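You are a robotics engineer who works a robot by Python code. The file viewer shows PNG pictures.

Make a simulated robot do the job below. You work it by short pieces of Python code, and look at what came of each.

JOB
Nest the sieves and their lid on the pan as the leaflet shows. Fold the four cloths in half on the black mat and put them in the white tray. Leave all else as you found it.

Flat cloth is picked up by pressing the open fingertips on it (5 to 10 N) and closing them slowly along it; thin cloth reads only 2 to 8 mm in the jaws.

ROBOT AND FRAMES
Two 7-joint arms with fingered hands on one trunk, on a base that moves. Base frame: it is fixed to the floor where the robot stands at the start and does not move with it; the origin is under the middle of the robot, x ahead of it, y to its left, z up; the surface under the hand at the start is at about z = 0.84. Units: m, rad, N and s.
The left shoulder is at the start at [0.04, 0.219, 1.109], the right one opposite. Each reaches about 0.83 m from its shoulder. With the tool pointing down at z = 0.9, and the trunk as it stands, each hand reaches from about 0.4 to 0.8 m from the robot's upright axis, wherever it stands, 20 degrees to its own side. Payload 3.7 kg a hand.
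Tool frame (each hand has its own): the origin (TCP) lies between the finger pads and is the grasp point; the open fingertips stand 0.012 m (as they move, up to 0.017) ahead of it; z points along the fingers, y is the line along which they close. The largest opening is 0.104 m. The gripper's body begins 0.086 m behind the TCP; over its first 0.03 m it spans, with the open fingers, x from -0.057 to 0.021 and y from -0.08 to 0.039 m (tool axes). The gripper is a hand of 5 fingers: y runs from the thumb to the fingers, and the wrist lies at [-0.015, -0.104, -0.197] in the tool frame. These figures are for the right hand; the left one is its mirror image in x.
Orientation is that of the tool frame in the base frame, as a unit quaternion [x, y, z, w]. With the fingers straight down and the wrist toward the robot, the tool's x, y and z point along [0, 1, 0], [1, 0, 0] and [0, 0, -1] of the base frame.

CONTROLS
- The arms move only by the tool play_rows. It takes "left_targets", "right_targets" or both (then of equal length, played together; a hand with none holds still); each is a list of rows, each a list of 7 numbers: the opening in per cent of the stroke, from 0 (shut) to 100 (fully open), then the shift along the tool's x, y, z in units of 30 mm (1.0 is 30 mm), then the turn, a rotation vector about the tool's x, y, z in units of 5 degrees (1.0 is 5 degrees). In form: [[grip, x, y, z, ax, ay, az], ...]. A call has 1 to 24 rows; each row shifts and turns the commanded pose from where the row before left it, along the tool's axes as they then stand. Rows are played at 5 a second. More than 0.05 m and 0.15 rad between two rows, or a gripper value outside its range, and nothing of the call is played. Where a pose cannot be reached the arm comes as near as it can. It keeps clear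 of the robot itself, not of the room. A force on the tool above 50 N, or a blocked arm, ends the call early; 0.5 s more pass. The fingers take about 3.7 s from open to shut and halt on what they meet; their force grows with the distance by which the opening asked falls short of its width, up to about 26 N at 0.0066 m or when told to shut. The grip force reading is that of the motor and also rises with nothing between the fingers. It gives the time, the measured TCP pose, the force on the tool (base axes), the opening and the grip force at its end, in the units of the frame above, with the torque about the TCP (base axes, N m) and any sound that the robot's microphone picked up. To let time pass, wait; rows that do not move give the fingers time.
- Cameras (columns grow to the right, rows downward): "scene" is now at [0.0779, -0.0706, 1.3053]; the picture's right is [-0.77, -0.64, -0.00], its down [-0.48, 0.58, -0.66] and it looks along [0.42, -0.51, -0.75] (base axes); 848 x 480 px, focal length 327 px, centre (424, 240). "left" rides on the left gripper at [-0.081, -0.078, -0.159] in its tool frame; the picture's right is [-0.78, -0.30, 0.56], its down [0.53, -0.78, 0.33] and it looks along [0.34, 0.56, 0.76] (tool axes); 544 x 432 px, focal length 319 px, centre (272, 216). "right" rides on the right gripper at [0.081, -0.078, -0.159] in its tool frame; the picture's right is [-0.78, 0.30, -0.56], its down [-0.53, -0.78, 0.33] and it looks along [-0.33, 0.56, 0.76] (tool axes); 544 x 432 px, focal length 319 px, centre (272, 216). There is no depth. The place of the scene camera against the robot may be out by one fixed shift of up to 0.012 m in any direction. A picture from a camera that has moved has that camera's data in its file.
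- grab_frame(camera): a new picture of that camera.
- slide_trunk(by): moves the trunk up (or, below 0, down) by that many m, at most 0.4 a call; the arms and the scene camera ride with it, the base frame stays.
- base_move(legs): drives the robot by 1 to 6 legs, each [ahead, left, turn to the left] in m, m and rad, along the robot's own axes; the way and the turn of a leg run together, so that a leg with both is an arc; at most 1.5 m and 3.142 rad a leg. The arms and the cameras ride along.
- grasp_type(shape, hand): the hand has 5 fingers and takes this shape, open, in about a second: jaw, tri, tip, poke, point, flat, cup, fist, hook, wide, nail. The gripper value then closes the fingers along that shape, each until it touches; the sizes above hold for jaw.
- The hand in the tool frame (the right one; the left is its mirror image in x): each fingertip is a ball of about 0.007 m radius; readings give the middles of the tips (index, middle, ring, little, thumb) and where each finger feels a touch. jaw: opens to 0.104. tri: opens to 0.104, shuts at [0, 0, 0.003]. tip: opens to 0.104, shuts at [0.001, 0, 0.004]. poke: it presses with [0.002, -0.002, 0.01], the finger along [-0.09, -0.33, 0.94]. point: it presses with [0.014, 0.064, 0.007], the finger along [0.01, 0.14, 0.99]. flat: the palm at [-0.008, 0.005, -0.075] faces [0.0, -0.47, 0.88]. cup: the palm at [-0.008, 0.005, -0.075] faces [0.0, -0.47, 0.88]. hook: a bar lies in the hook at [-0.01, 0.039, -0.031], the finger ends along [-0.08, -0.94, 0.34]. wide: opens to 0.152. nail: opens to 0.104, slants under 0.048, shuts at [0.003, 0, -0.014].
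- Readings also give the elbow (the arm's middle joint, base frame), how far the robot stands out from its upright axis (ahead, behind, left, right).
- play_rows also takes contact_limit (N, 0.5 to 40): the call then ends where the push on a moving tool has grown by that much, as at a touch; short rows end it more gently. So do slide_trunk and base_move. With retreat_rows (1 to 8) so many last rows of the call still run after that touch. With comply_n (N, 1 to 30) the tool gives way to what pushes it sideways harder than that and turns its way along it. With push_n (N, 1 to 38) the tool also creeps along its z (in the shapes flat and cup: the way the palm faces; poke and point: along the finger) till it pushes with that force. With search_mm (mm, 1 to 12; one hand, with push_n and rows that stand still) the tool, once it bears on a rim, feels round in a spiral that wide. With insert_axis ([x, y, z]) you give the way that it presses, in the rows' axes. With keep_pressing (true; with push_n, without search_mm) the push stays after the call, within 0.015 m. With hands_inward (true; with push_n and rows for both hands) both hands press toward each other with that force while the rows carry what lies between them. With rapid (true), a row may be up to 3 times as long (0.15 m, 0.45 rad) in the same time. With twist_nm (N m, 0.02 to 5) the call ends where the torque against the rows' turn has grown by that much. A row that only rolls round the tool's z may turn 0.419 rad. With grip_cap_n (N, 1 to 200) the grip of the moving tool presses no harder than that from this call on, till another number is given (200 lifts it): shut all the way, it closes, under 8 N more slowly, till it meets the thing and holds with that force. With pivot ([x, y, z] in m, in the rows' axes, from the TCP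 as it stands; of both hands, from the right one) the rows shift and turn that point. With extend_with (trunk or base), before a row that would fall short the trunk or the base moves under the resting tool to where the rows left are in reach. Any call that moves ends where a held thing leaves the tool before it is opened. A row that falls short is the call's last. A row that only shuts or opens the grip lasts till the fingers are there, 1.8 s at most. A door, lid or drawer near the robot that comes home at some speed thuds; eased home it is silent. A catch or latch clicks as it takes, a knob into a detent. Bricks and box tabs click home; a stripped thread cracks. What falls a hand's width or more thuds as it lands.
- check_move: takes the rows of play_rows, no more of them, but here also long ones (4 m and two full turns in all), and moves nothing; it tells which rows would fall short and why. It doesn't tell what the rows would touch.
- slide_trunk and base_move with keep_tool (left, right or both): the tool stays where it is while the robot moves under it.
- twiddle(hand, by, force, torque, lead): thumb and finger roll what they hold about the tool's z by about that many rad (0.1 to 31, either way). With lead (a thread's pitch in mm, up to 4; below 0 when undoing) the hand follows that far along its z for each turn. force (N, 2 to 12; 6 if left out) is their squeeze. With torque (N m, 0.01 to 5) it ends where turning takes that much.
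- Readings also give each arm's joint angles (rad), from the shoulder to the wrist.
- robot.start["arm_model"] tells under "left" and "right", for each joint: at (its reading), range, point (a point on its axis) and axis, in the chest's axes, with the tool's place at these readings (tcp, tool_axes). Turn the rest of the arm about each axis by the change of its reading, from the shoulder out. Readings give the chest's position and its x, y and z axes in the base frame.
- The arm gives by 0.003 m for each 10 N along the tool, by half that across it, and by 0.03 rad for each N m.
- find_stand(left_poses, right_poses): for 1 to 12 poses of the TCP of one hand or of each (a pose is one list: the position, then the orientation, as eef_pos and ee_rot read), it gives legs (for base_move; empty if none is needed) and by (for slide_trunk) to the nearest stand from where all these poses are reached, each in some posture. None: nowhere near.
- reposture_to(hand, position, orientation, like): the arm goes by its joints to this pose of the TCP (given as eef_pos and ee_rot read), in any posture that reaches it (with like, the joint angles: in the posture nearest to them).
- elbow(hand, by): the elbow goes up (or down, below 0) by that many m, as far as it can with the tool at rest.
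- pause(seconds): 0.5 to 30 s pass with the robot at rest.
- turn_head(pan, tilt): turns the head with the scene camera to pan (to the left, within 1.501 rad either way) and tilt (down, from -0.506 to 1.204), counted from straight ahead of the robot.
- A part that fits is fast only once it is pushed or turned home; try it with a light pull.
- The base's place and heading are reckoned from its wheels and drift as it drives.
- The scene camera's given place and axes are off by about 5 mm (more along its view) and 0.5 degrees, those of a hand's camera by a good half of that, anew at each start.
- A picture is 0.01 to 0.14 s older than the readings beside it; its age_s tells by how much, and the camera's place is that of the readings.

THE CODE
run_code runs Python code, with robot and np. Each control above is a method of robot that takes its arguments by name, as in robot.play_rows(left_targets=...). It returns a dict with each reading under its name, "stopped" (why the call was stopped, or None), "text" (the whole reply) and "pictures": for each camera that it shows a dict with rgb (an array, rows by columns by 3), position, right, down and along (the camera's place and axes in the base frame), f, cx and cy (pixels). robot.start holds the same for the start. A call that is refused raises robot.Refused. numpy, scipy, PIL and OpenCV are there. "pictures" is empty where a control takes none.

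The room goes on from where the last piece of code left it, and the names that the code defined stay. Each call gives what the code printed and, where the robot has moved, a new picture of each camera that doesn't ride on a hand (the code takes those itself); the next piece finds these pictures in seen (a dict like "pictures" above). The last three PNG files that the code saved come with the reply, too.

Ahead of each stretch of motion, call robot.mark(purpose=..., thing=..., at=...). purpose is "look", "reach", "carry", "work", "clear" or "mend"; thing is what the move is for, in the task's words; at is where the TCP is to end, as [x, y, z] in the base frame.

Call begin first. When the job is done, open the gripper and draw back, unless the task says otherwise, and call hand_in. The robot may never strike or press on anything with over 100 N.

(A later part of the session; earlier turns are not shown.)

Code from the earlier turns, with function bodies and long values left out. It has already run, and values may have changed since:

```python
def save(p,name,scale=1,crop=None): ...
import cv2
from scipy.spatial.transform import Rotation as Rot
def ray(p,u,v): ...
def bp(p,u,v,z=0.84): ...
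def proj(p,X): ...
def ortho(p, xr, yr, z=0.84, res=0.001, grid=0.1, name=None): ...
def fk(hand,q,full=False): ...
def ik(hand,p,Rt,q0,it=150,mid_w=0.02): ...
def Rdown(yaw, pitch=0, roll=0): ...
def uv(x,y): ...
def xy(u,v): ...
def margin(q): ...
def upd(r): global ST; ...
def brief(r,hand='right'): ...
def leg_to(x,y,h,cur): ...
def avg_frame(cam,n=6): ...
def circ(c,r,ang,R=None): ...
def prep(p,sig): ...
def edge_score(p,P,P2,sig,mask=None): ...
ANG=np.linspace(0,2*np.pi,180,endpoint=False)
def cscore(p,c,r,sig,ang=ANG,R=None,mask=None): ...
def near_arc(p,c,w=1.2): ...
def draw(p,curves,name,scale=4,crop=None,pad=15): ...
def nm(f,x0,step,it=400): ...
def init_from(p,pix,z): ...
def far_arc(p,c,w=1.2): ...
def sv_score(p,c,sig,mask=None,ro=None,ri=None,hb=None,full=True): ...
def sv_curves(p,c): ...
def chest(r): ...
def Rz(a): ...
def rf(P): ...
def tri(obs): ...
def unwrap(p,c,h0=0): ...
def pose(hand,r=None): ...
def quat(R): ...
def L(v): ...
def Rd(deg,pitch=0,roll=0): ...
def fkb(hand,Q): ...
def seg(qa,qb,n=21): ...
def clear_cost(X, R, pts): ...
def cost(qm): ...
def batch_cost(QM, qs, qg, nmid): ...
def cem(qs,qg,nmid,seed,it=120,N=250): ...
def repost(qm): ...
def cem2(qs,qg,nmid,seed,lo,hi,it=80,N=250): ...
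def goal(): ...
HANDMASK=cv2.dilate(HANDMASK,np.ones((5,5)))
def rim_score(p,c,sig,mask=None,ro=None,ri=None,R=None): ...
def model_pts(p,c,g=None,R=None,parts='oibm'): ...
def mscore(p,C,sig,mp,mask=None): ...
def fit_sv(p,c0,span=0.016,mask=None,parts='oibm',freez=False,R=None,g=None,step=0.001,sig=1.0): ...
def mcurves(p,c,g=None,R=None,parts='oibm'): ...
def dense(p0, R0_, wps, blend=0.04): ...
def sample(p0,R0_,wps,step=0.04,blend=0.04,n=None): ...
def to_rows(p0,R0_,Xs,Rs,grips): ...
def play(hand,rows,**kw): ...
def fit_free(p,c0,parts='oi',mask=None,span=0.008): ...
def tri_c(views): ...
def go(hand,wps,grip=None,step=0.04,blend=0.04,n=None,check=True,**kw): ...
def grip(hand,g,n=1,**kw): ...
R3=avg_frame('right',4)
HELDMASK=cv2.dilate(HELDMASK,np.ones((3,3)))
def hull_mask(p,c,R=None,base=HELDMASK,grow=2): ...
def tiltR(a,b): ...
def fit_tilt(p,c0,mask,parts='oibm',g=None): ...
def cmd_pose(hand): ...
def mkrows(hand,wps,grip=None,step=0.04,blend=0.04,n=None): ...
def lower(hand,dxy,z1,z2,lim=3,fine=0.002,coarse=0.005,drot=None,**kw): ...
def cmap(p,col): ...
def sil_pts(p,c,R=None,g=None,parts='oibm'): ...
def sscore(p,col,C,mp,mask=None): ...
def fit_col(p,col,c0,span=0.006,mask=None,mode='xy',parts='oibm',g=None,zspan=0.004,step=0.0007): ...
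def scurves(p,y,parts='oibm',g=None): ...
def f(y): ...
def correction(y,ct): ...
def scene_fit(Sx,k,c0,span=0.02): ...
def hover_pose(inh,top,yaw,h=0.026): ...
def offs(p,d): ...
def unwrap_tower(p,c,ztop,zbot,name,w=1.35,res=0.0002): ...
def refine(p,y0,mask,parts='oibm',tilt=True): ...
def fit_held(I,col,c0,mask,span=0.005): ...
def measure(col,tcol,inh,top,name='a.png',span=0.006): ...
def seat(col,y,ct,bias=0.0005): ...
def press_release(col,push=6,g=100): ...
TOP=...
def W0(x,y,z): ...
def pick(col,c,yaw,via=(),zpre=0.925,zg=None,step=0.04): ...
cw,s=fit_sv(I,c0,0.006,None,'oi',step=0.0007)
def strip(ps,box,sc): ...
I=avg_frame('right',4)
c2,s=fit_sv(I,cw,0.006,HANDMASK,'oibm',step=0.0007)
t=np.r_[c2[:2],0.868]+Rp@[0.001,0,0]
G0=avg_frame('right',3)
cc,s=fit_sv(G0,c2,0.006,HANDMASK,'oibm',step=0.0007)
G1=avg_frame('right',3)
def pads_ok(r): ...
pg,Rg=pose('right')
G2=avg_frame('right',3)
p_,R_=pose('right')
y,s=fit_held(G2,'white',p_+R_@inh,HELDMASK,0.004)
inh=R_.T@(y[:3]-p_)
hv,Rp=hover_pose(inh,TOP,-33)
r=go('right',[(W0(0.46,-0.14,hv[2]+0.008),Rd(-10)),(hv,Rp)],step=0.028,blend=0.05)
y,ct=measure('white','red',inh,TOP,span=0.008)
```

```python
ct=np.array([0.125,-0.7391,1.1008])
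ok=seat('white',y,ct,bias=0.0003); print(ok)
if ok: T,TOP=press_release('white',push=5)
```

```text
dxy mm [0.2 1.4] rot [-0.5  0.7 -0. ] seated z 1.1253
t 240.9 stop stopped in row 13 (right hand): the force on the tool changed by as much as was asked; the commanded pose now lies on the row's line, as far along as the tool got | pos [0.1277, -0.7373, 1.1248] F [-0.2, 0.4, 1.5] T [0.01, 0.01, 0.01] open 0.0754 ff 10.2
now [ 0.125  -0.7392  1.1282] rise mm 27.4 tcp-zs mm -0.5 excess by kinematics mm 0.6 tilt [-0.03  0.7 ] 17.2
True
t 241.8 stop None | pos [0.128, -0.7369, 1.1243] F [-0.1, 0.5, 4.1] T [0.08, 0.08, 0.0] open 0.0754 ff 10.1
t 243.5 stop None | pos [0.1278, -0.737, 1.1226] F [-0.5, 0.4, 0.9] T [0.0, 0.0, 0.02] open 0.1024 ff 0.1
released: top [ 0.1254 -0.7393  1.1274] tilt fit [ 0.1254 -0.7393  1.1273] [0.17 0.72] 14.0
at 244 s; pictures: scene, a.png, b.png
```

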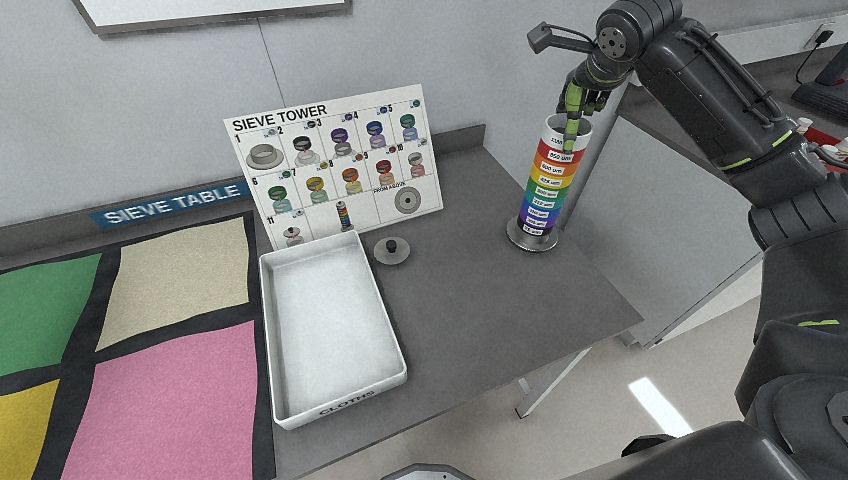

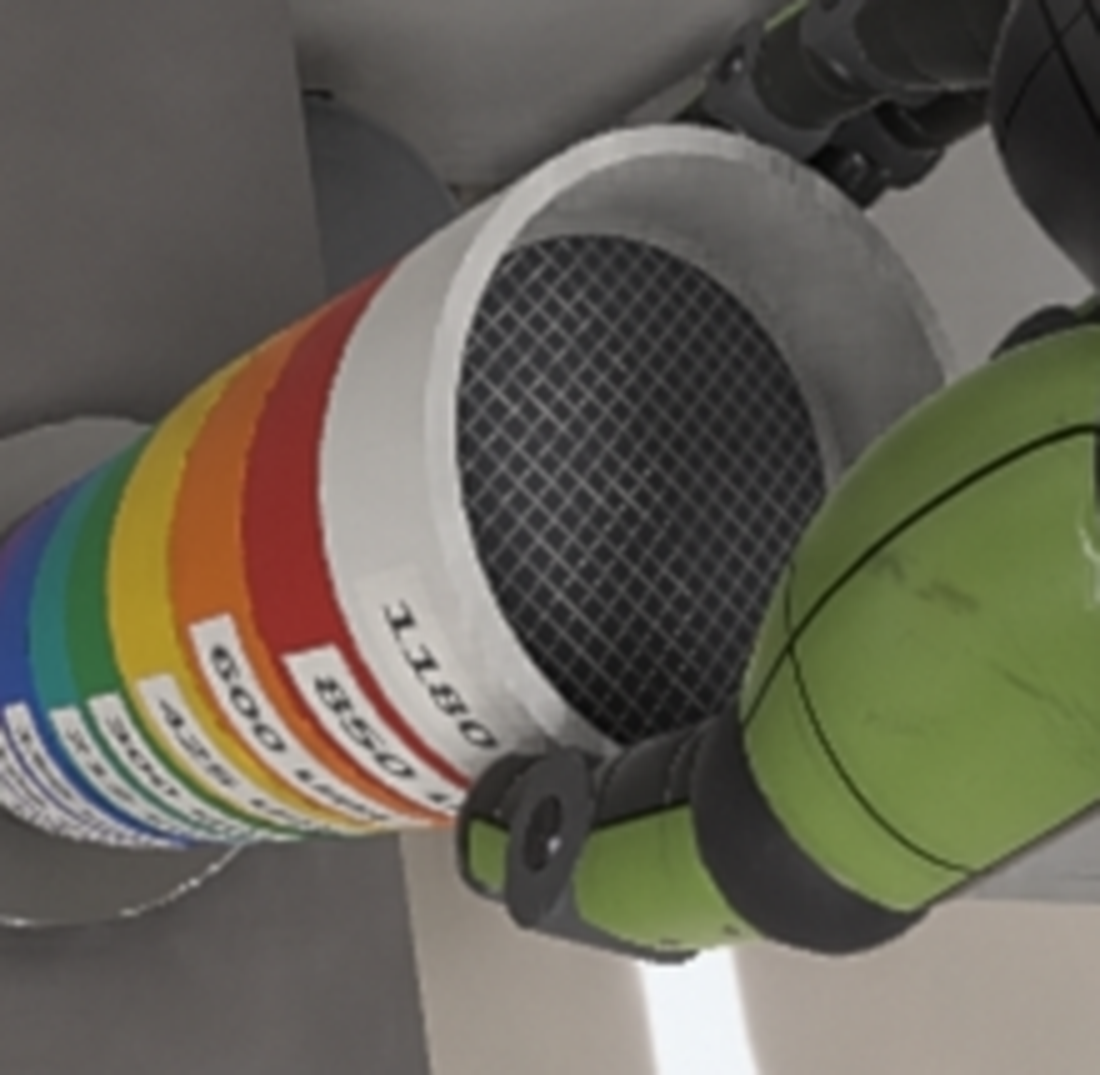

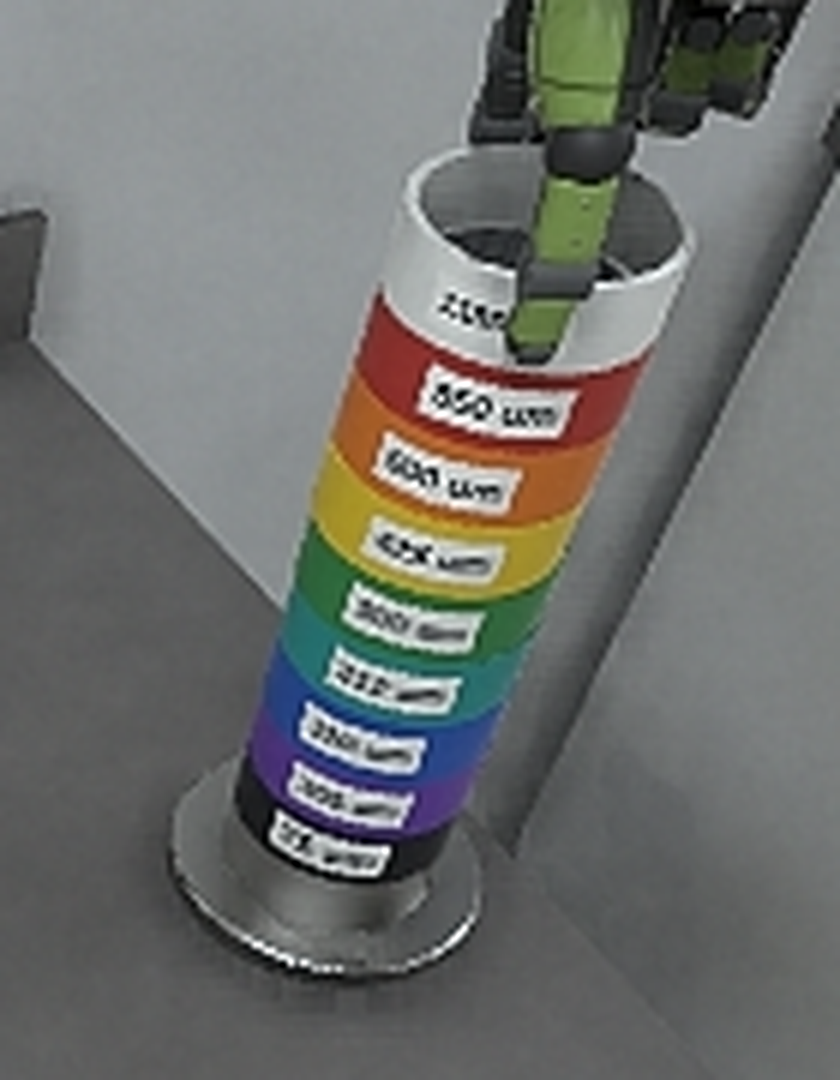

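```python
# knob size from the earlier close view
kc=np.array([0.317,-0.461,0.8697])
y_=nm(lambda y:-cscore(R3,[y[0],y[1],kc[2]],y[2],0.7,far_arc(R3,kc,1.7)),np.r_[kc[:2],0.011],0.0004); print('knob',y_)
draw(R3,[circ([y_[0],y_[1],kc[2]],y_[2],ANG),circ([y_[0],y_[1],kc[2]-0.012],y_[2],ANG),circ([y_[0],y_[1],0.848],0.0075,ANG),circ([y_[0],y_[1],0.848],0.0412,ANG)],'b.png',9)
pT,RT=pose('right')
lc=np.array([0.3165,-0.4632]); Rp=Rd(10)
robot.mark(purpose='reach',thing='lid',at=L(np.r_[lc,0.870]))
r=go('right',[(pT+[0,0,0.05],RT),(W0(0.53,-0.14,pT[2]+0.035),Rd(-12)),(np.r_[lc,0.99],Rp),(np.r_[lc,0.905],Rp)],grip=lambda f:100 if f<0.2 else max(52,100-(f-0.2)*110),blend=0.035)
I=avg_frame('right',6); save(I,'a.png',4,(130,170,380,410)); print(r['right_fingertips'])
```

```text
knob [ 0.31886843 -0.46275508  0.01150994]
t 247.8 stop None | pos [0.3169, -0.4634, 0.9049] F [-0.5, 0.4, 0.8] T [-0.06, -0.01, -0.02] open 0.0531 ff 0.1
[[0.0093, 0.0346, 0.0036], [-0.0082, 0.034, 0.0041], [-0.0248, -0.0065, -0.0552], [-0.0362, -0.0081, -0.061], [0.0, -0.0349, 0.0029]]
at 248 s; pictures: scene, b.png, a.png
```

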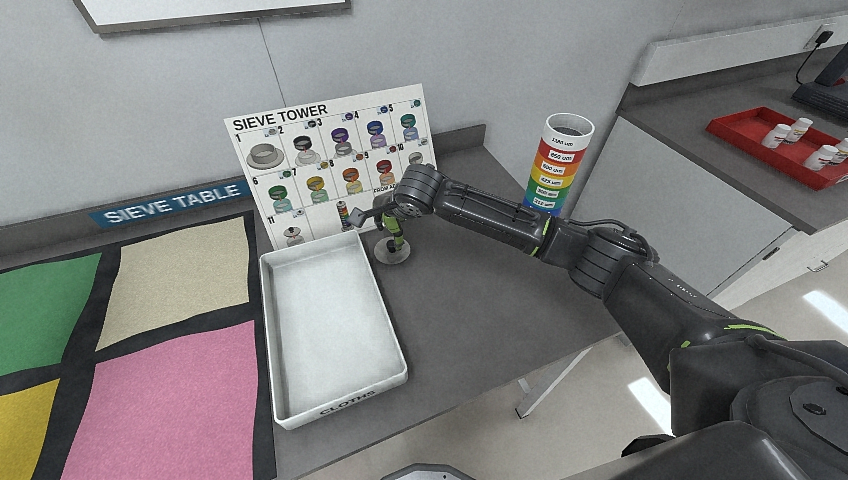

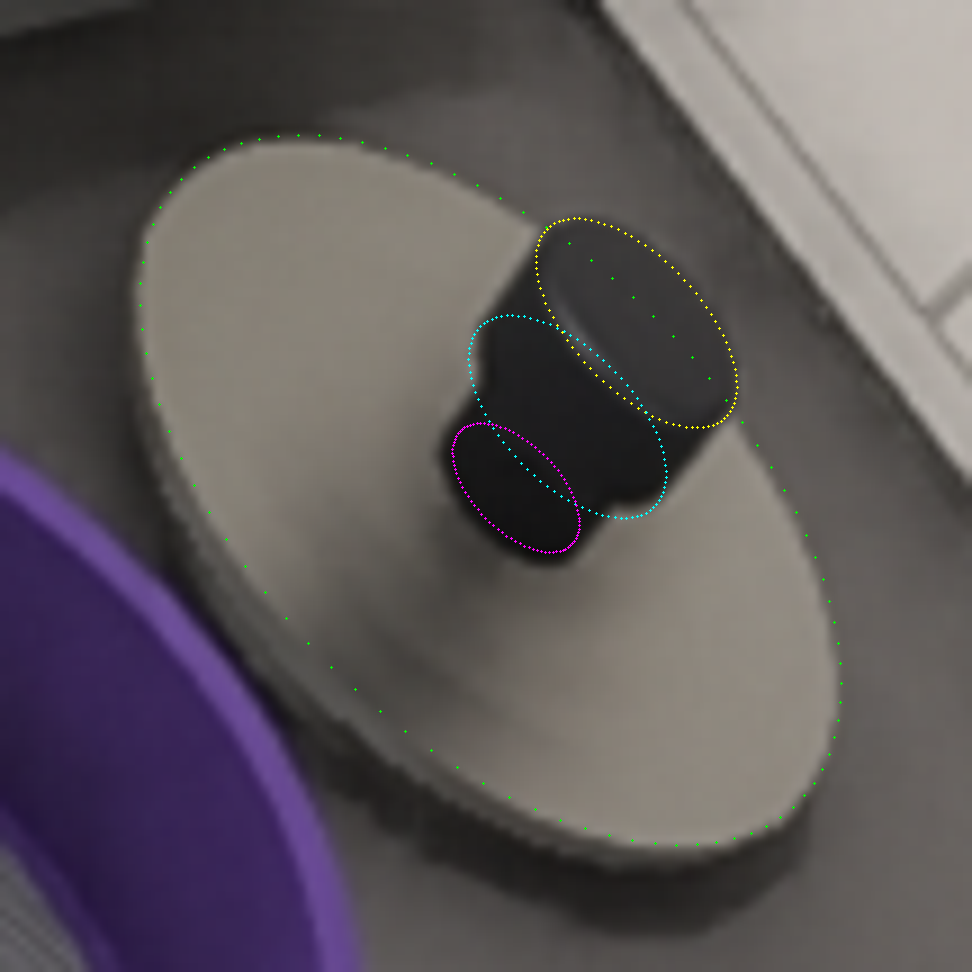

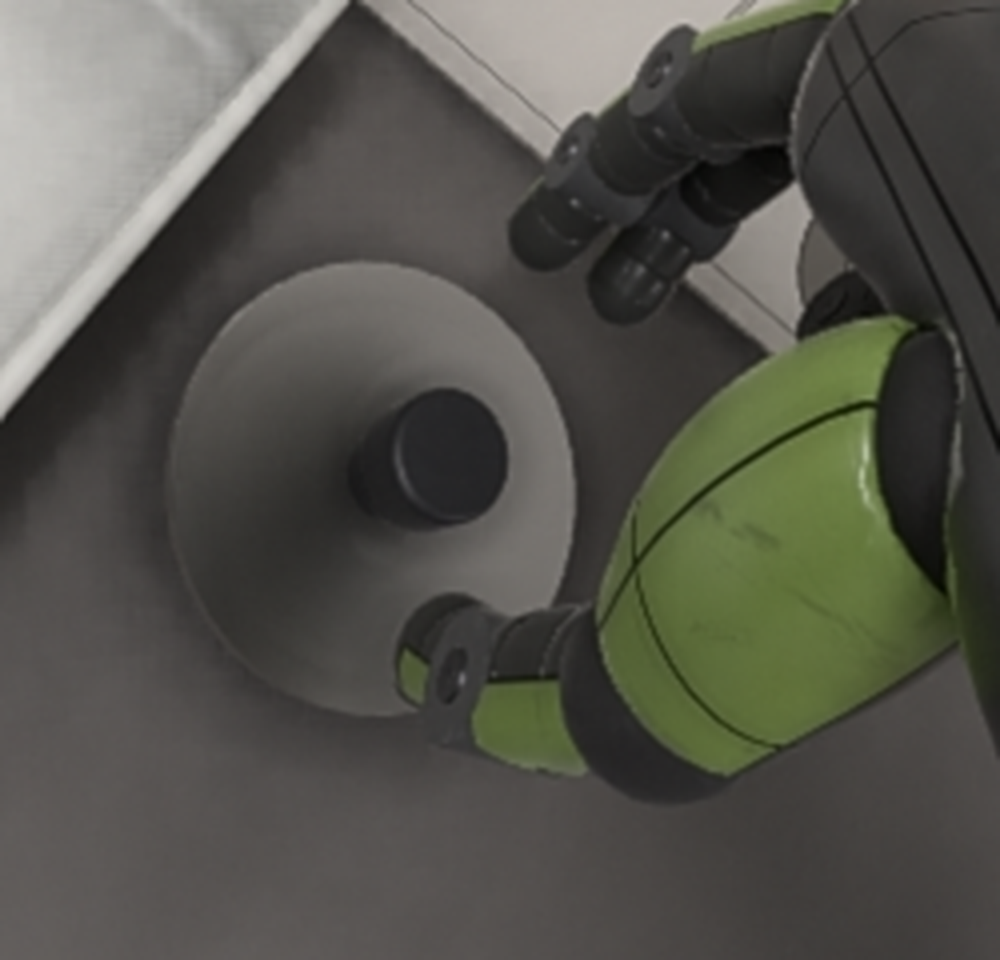

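```python
LIDMASK=np.zeros((432,544),np.float32)
cv2.fillPoly(LIDMASK,[np.array([(226,335),(236,315),(275,318),(290,290),(330,248),(544,248),(544,432),(240,360)],np.int32)],1.0)
def lid_score(p,y,mask,rk=0.0115,hk=0.0225,rd=0.0412,tilt=False,sig=0.7):
    R=tiltR(y[3],y[4]) if tilt else np.eye(3); c=np.array(y[:3])
    return cscore(p,c,rd,sig,R=R,mask=mask)+0.5*cscore(p,c+R@[0,0,hk],rk,sig,far_arc(p,c,1.7),R=R,mask=mask)
c0,r0=init_from(I,[(130+168/4,170+480/4),(130+370/4,170+261/4),(130+577/4,170+490/4),(130+360/4,170+716/4)],0.848); print(c0,r0)
cl=nm(lambda y:-cscore(I,y,0.0412,0.7,mask=LIDMASK),np.r_[c0,0.848],0.0005); print('disc',cl)
yk=nm(lambda y:-cscore(I,[cl[0],cl[1],cl[2]+y[0]],y[1],0.7,far_arc(I,cl,1.7)),[0.0225,0.0115],0.0004); print('knob h,r',yk)
draw(I,[circ(cl,0.0412,ANG),circ(cl+[0,0,yk[0]],yk[1],ANG),circ(cl+[0,0,yk[0]-0.010],yk[1],ANG)],'b.png',6)
assert abs(cl[2]-0.848)<0.004 and np.linalg.norm(cl[:2]-lc)<0.006
t=np.r_[cl[:2],cl[2]+yk[0]+0.0005]+Rp@[0.001,0,0]
r=go('right',[(t,Rp)],grip=lambda f:52-8*f,step=0.015)
r=grip('right',0,grip_cap_n=7); print(r.get('right_touch'),r['right_fingertips'])
G1=avg_frame('right',4); save(G1,'a.png',5,(160,180,360,380))
```

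```text
[ 0.31758878 -0.4635148 ] 0.041394627258846635
disc [ 0.3175485  -0.46329751  0.8479535 ]
knob h,r [0.02289885 0.01146434]
t 249.3 stop None | pos [0.3184, -0.4624, 0.871] F [-0.3, 0.7, 0.8] T [-0.09, 0.02, -0.03] open 0.0461 ff 0.2
t 251.2 stop None | pos [0.3183, -0.4626, 0.871] F [-0.3, 0.5, 1.0] T [-0.06, 0.03, -0.02] open 0.0154 ff 7.2
[[0.0061, 0.0077, 0.0059], [-0.007, 0.0103, 0.0042], None, None, [0.0004, -0.013, 0.0029]] [[0.0089, 0.012, 0.0036], [-0.0092, 0.0156, 0.0042], [-0.0254, -0.0068, -0.06], [-0.0361, -0.008, -0.0654], [-0.0001, -0.0184, 0.0034]]
at 251 s; pictures: scene, b.png, a.png
```

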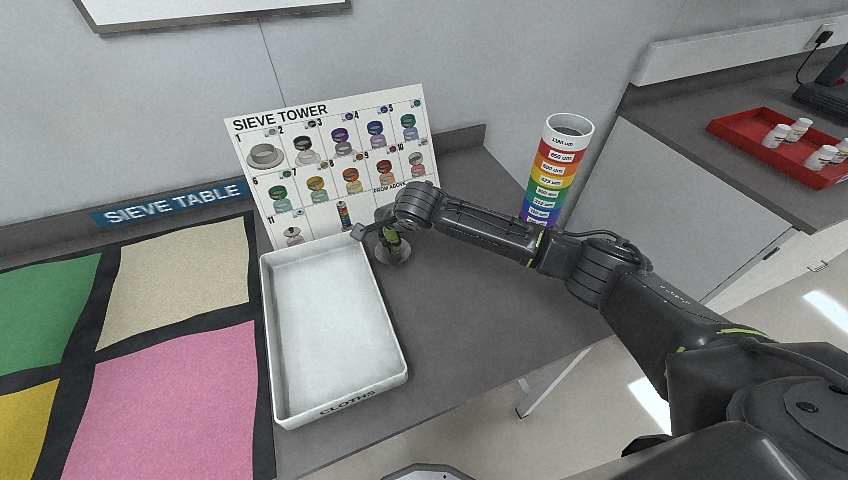

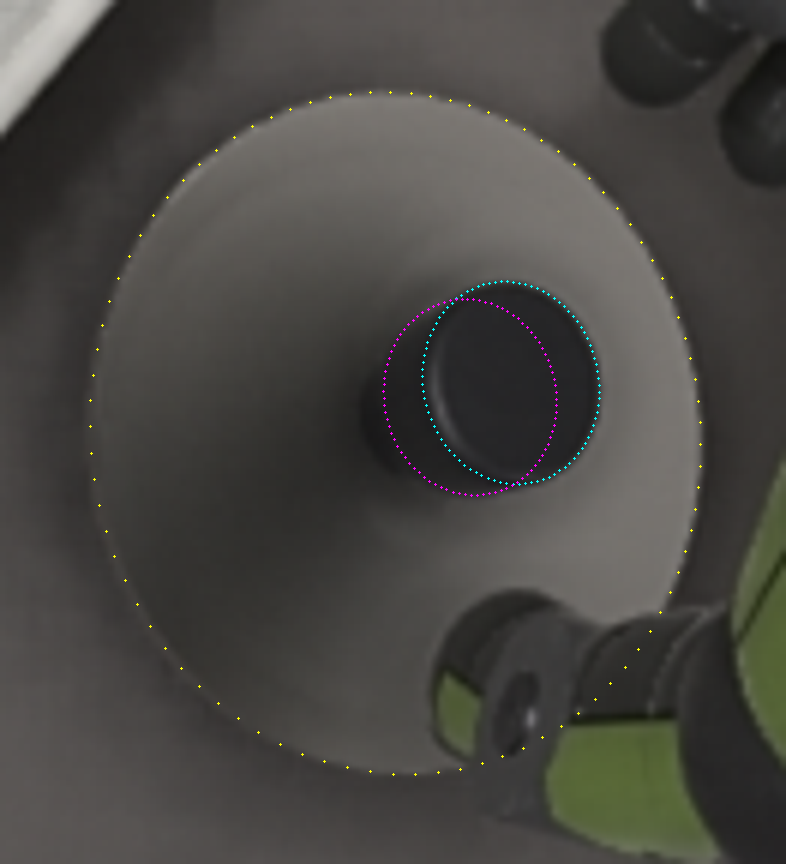

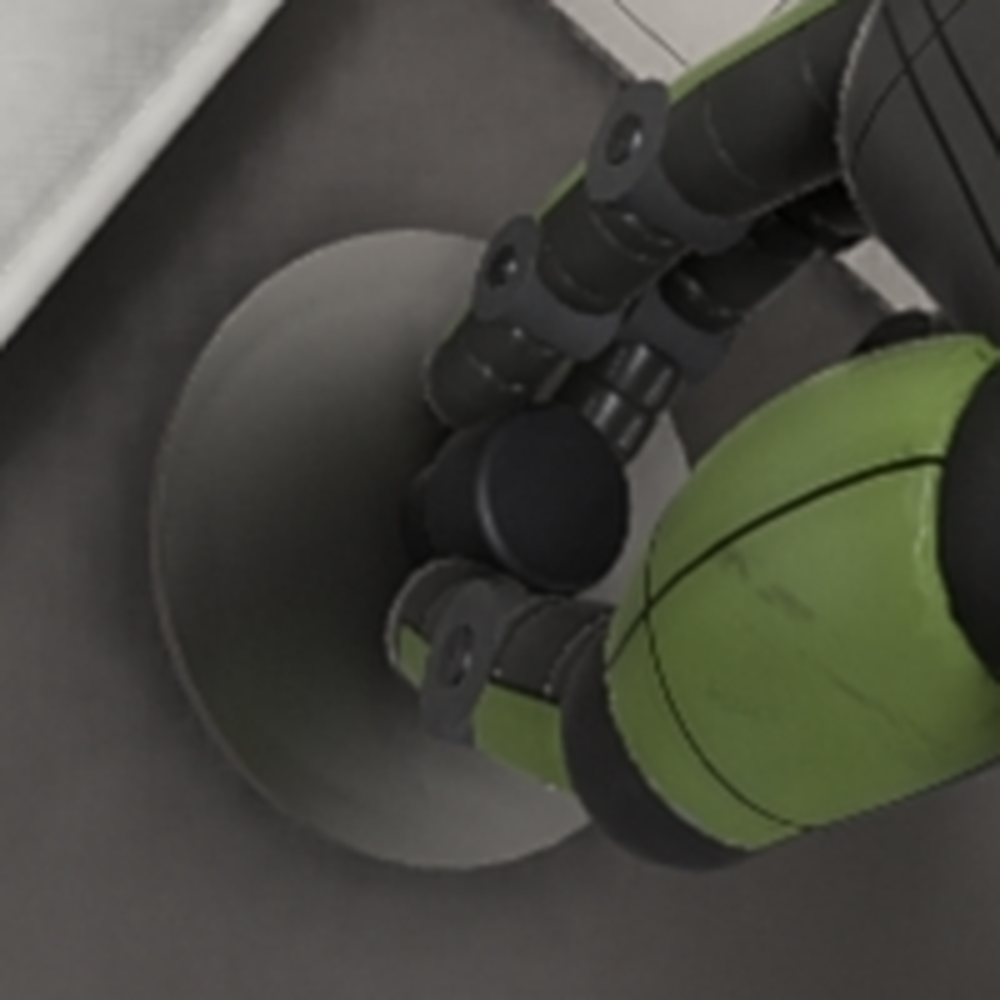

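```python
LIDMASK=np.zeros((432,544),np.float32)
cv2.fillPoly(LIDMASK,[np.array([(253,226),(268,200),(330,180),(544,180),(544,432),(300,356),(272,342),(243,328),(236,305),(250,290),(280,298),(290,280),(296,270),(290,262),(268,258),(250,266),(243,256)],np.int32)],1.0)
LIDMASK=cv2.dilate(LIDMASK,np.ones((3,3)))
def fit_lid(p,c0):
    gr=np.arange(-0.005,0.0051,0.001); best=max(((cscore(p,c0+[a,b,0],0.0412,0.9,mask=LIDMASK),a,b) for a in gr for b in gr)); c=c0+[best[1],best[2],0]
    c=nm(lambda y:-lid_score(p,y,LIDMASK,hk=0.0229),c,0.0005)
    f=lambda y:-(lid_score(p,y,LIDMASK,hk=0.0229,tilt=True))
    y=min([nm(f,np.r_[c,a,b],[0.0004,0.0004,0.0006,0.02,0.02]) for a,b in ((0,0),(.04,0),(-.04,0),(0,.04),(0,-.04))],key=f)
    return y,c
def show_lid(p,y,name,extra=()):
    R=tiltR(y[3],y[4]); draw(p,[circ(y[:3],0.0412,ANG,R),circ(y[:3]+R@[0,0,0.0229],0.0115,ANG,R)]+list(extra),name,5,(130,185,350,400))
pg,Rg=pose('right'); PG=pg
y,c=fit_lid(G1,cl); inh=Rg.T@(y[:3]-pg); print('on table',inh.round(4),np.degrees(Rg.T@np.r_[y[3:],0])[:2].round(2),(Rg.T@(c-pg)).round(4))
Rp=Rd(5); hv=np.r_[TOP[:2]-(Rp@inh)[:2],TOP[2]+0.003+inh[2]+0.04]
robot.mark(purpose='carry',thing='lid onto the white sieve',at=L(hv-[0,0,0.04]))
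r=go('right',[(pg+[0,0,0.015],Rd(10)),(W0(0.555,-0.03,0.905),Rd(8))],step=0.02,blend=0.01,grip_cap_n=10); print(r.get('right_touch'))
G2=avg_frame('right',4); p_,R_=pose('right'); y,c=fit_lid(G2,p_+R_@inh); print('lifted',(R_.T@(y[:3]-p_)).round(4),np.degrees(R_.T@np.r_[y[3:],0])[:2].round(2),(R_.T@(c-p_)).round(4))
show_lid(G2,y,'b.png')
if pads_ok(r) and np.abs(y[3:]).max()<0.06:
    r=go('right',[(W0(0.525,-0.13,hv[2]+0.005),Rd(6)),(hv,Rp)],step=0.03,blend=0.05); print(r.get('right_touch'),r['right_joint angles'])
    I=avg_frame('right',6); p_,R_=pose('right'); y,c=fit_lid(I,p_+R_@inh); print('hover',y[:3].round(4),(R_.T@(y[:3]-p_)).round(4),np.degrees(R_.T@np.r_[y[3:],0])[:2].round(2),c.round(4))
    M=np.zeros_like(LIDMASK); cv2.fillConvexPoly(M,cv2.convexHull(proj(I,np.r_[circ(y[:3],0.0412,ANG),circ(y[:3]-[0,0,0.003],0.0412,ANG)]).round().astype(np.int32)),1.0); M=np.maximum(LIDMASK,cv2.dilate(M,np.ones((5,5))))
    ct,s=fit_sv(I,np.r_[TOP[:2],1.1285],0.005,M,'oib',step=0.0005); cf_,_=refine(I,ct,M,'oib',tilt=False); print('top',ct.round(4),cf_.round(4),s,'offset',((ct-y[:3])*1000).round(1))
    show_lid(I,y,'a.png',mcurves(I,ct,parts='oib'))
```

```text
on table [-0.0019 -0.0017  0.0244] [1.75 0.35] [-0.0014 -0.0022  0.0236]
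t 253.1 stop None | pos [0.2715, -0.5106, 0.9054] F [-0.3, 0.4, -0.3] T [-0.05, 0.0, -0.02] open 0.0139 ff 10.0
[[0.0054, 0.0076, 0.006], [-0.0076, 0.0098, 0.0042], None, None, [0.0001, -0.0122, 0.0031]]
lifted [-0.0017 -0.0018  0.025 ] [2.11 1.73] [-0.0021 -0.0015  0.0248]
t 258.0 stop None | pos [0.1273, -0.7382, 1.1941] F [-0.5, 0.4, 0.0] T [-0.06, 0.02, -0.03] open 0.0133 ff 9.5
[[0.0058, 0.0081, 0.0052], [-0.0065, 0.009, 0.0039], None, None, [0.0009, -0.0119, 0.0045]] [1.337, 1.107, -0.653, 1.449, 1.257, -1.607, 0.094]
hover [ 0.1247 -0.7387  1.1691] [-0.0013 -0.0023  0.025 ] [4.93 1.78] [ 0.1253 -0.7402  1.1684]
top [ 0.1257 -0.7386  1.1285] [ 0.1255 -0.738   1.1306] 13.3384555081612 offset [  1.    0.2 -40.6]
at 258 s; pictures: scene, b.png, a.png
```

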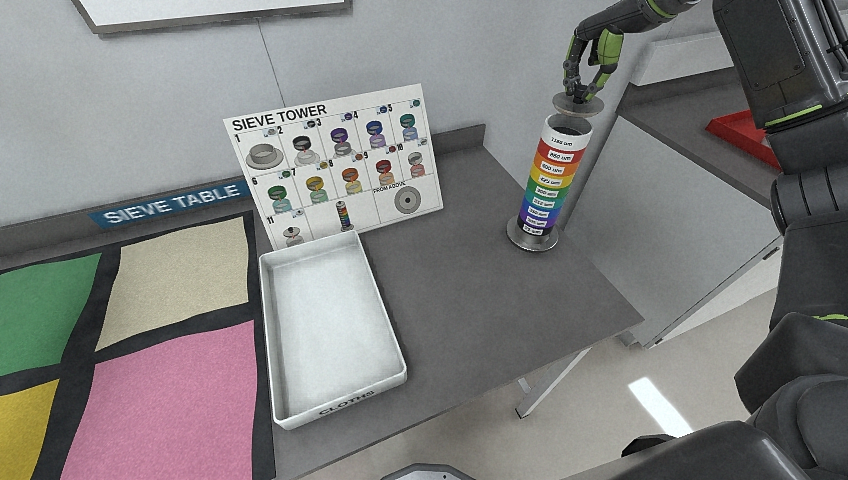

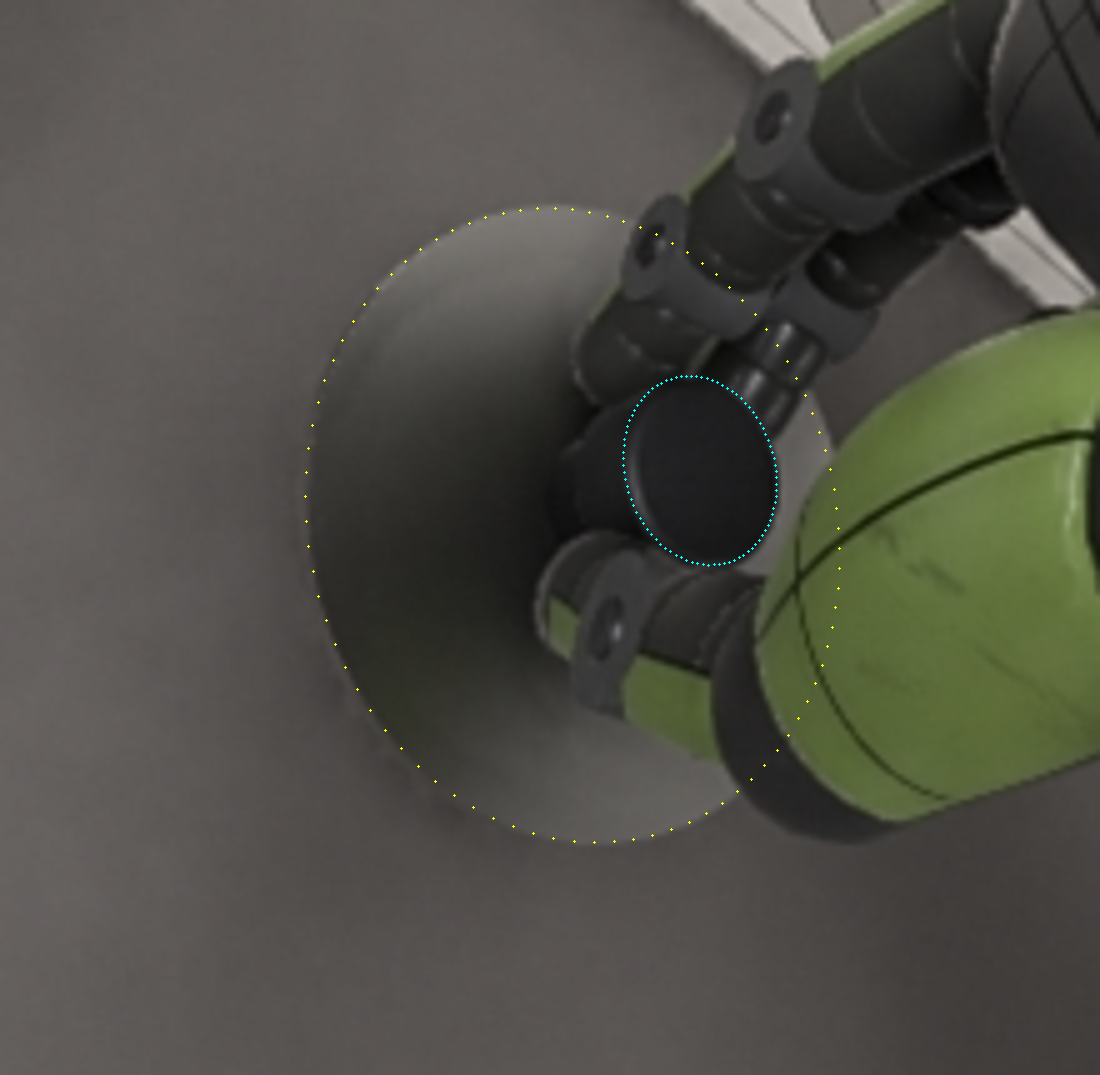

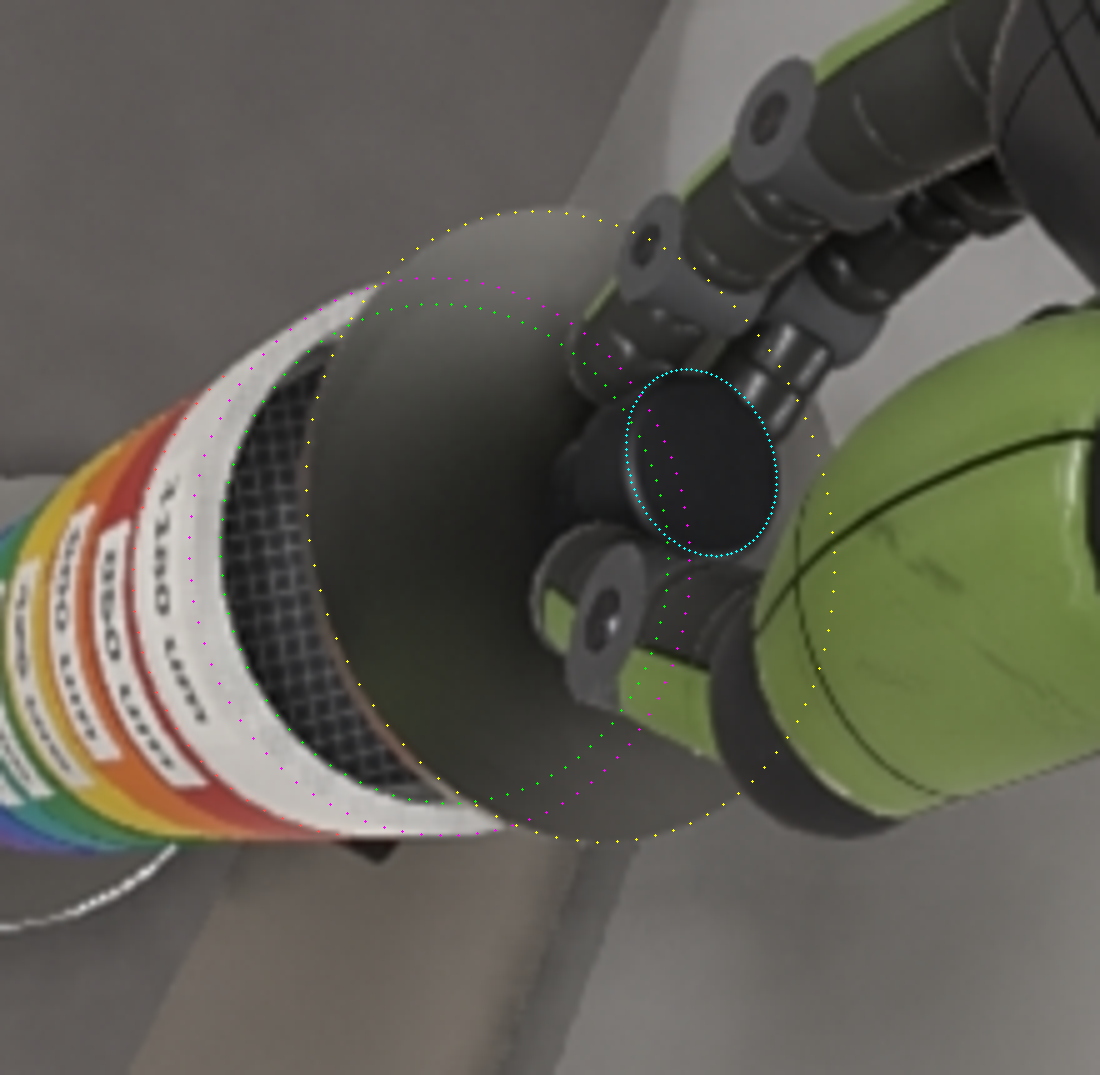

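```python
S=avg_frame('scene',12)
# align the head camera on the white rim, then fit the lid in both cameras together
cw_s=nm(lambda y:-(cscore(S,[y[0],y[1],1.129],0.0412,0.6)+cscore(S,[y[0],y[1],1.129],0.0372,0.6)),bp(S,569,124.5,1.129)[:2],0.001)
So=offs(S,np.r_[ct[:2]-cw_s,0]); print(ct[:2]-cw_s)
SM=np.zeros((480,848),np.float32); cv2.fillPoly(SM,[np.array([(560,60),(612,60),(604,92),(592,102),(572,102),(562,92)],np.int32)],1.0)
def f(z):
    R=tiltR(z[3],z[4]); return -(lid_score(I,z,LIDMASK,hk=0.0229,tilt=True)+1.0*cscore(So,np.array(z[:3])+z[5:8],0.0412,0.6,R=R,mask=SM))+((np.array(z[5:8])/0.002)**2).sum()*0.3
zs_=[nm(f,np.r_[y[:3],y[3:]*k,0,0,0],[0.0004,0.0004,0.0006,0.02,0.02,0.0005,0.0005,0.0005]) for k in (0,0.5,1,1.3)]
for z_ in zs_: print(z_[:3].round(4),np.degrees(R_.T@np.r_[z_[3:5],0])[:2].round(2),z_[5:].round(4),round(f(z_),2))
z_=min(zs_,key=f)
draw(So,[circ(z_[:3]+z_[5:],0.0412,ANG,tiltR(z_[3],z_[4])),circ(np.r_[ct[:2],1.129],0.0412,ANG)],'a.png',12,(530,65,625,150));
```

```text
[0.00789897 0.00732888]
[ 0.1251 -0.7396  1.169 ] [ 2.   -0.53] [-0.0001  0.     -0.0002] -13.52
[ 0.1251 -0.7396  1.1691] [ 2.13 -0.33] [-0.0002  0.0003 -0.0002] -13.53
[ 0.1251 -0.7396  1.1691] [ 2.14 -0.33] [-0.0002  0.0003 -0.0002] -13.53
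[ 0.1251 -0.7396  1.1691] [ 2.13 -0.32] [-0.0002  0.0003 -0.0002] -13.53
at 258 s; pictures: a.png
```

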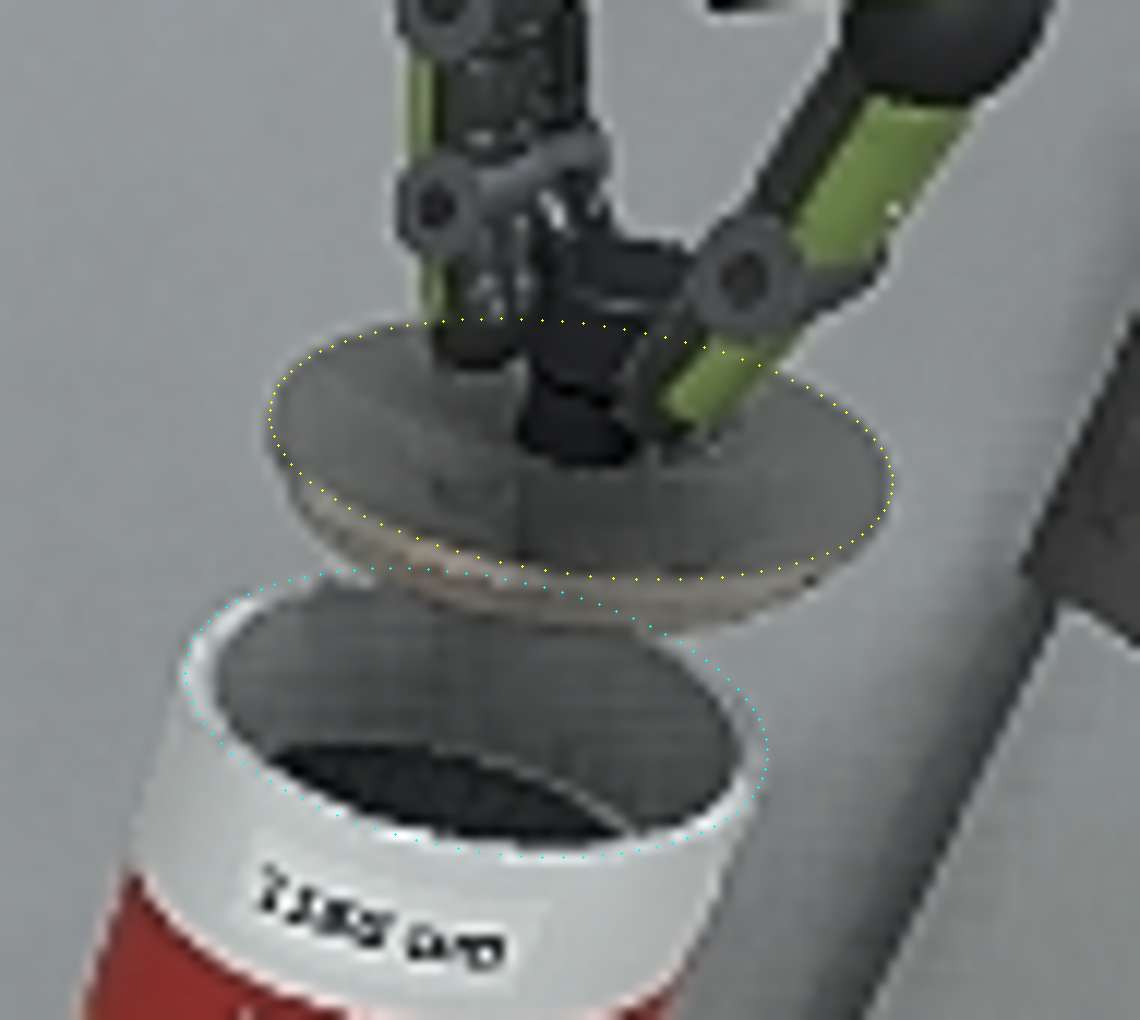

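```python
p_,R_=pose('right'); drot=-np.r_[z_[3:5],0]; c=p_+Rot.from_rotvec(drot).as_matrix()@(z_[:3]-p_)
ct=np.array([0.1257,-0.7387,1.129]); dxy=ct[:2]-c[:2]; zs=p_[2]-(c[2]-ct[2]-0.0035); print(dxy,zs)
r=lower('right',dxy,zs+0.011,zs-0.008,drot=drot,lim=2.5,fine=0.0018); print(r.get('right_touch'))
I=avg_frame('right',6); p_,R_=pose('right'); y,c=fit_lid(I,p_+R_@inh); print('lid',y[:3].round(4),np.degrees(R_.T@np.r_[y[3:],0])[:2].round(2),c.round(4),'tcp-zs',p_[2]-zs)
save(I,'b.png',5,(130,185,350,400)); S=avg_frame('scene',12); save(S,'a.png',12,(525,80,620,165))
```

```text
[-0.00032039  0.00105197] 1.1575714616902542
t 261.7 stop stopped in row 16 (right hand): the force on the tool changed by as much as was asked; the commanded pose now lies on the row's line, as far along as the tool got | pos [0.1277, -0.7363, 1.1552] F [-0.5, 0.7, 0.9] T [-0.08, -0.01, -0.04] open 0.0154 ff 10.4
[[0.0055, 0.0064, 0.0042], [-0.0072, 0.0089, 0.0035], None, None, [0.0002, -0.013, 0.0034]]
lid [ 0.1255 -0.738   1.1321] [-2.19 -3.56] [ 0.1254 -0.7374  1.1317] tcp-zs -0.0023714616902541508
at 262 s; pictures: scene, b.png, a.png
```

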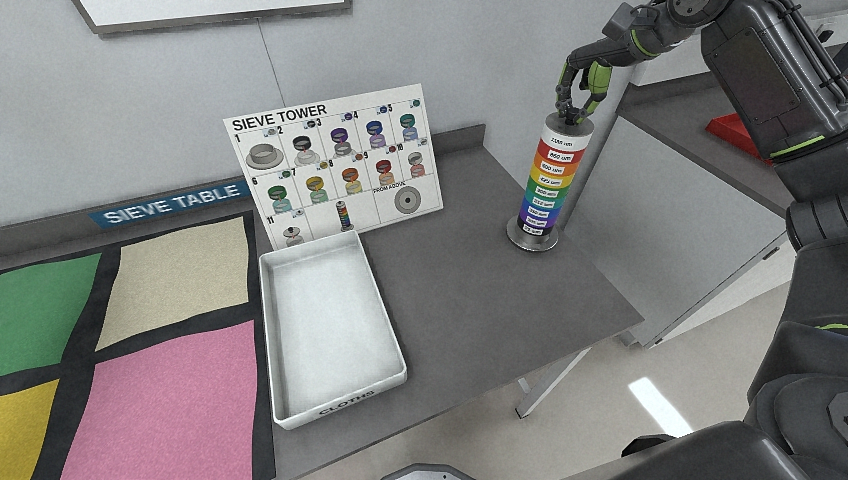

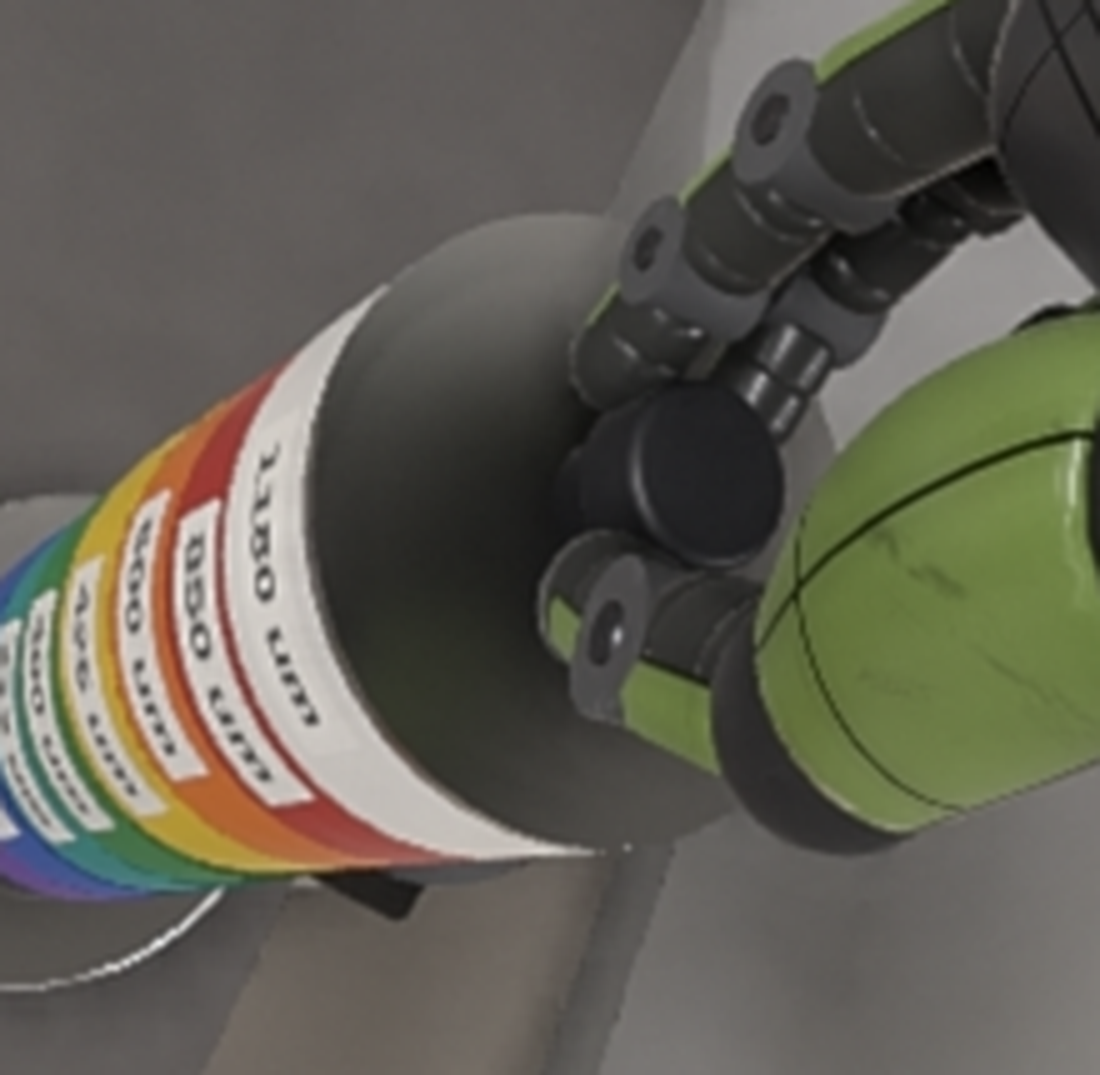

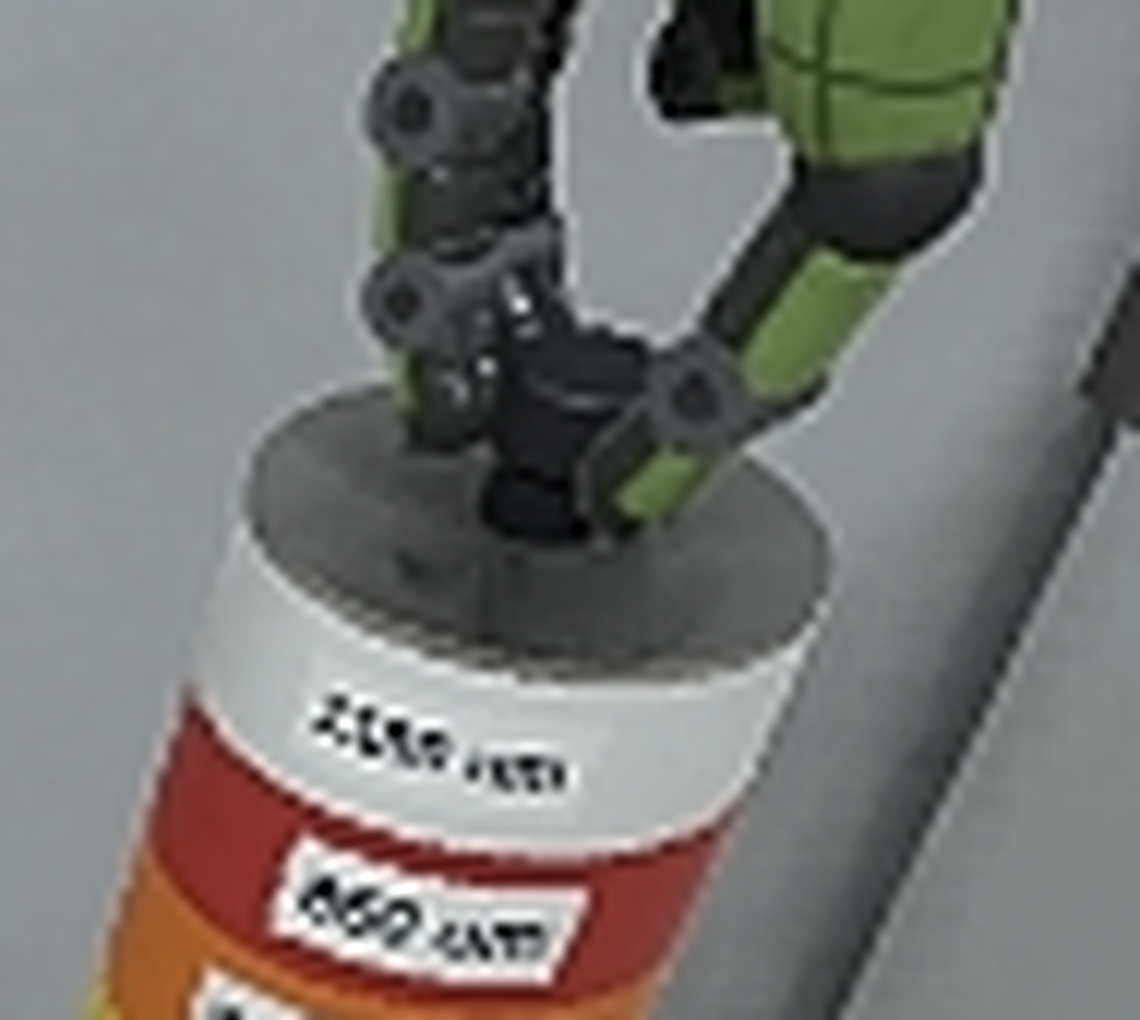

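```python
p0,R0_=pose('right')
robot.mark(purpose='work',thing='press the lid home',at=L(p0-[0,0,0.001]))
r=grip('right',0,n=5,push_n=7)
robot.mark(purpose='clear',thing='lid',at=L(W0(0.42,-0.08,1.17)))
r=grip('right',55)
T=avg_frame('right',6); save(T,'b.png',5,(130,185,350,400))
pT,RT=pose('right')
r=go('right',[(pT+[0,0,0.045],Rd(5)),(W0(0.45,-0.10,1.19),Rd(5))],grip=lambda f:55+30*f,blend=0.03)
S=avg_frame('scene',12); save(S,'a.png',7,(490,90,620,260))
```

```text
t 262.9 stop None | pos [0.1274, -0.7365, 1.1547] F [-0.3, 0.5, 5.3] T [-0.04, 0.02, -0.03] open 0.0157 ff 10.3
t 265.3 stop None | pos [0.1272, -0.7369, 1.1554] F [-0.3, 0.5, 0.8] T [-0.07, 0.03, -0.02] open 0.0577 ff 0.1
t 268.3 stop None | pos [0.1473, -0.5291, 1.1896] F [-0.6, 0.6, 0.5] T [-0.07, -0.04, -0.03] open 0.0902 ff 0.0
at 268 s; pictures: scene, b.png, a.png
```

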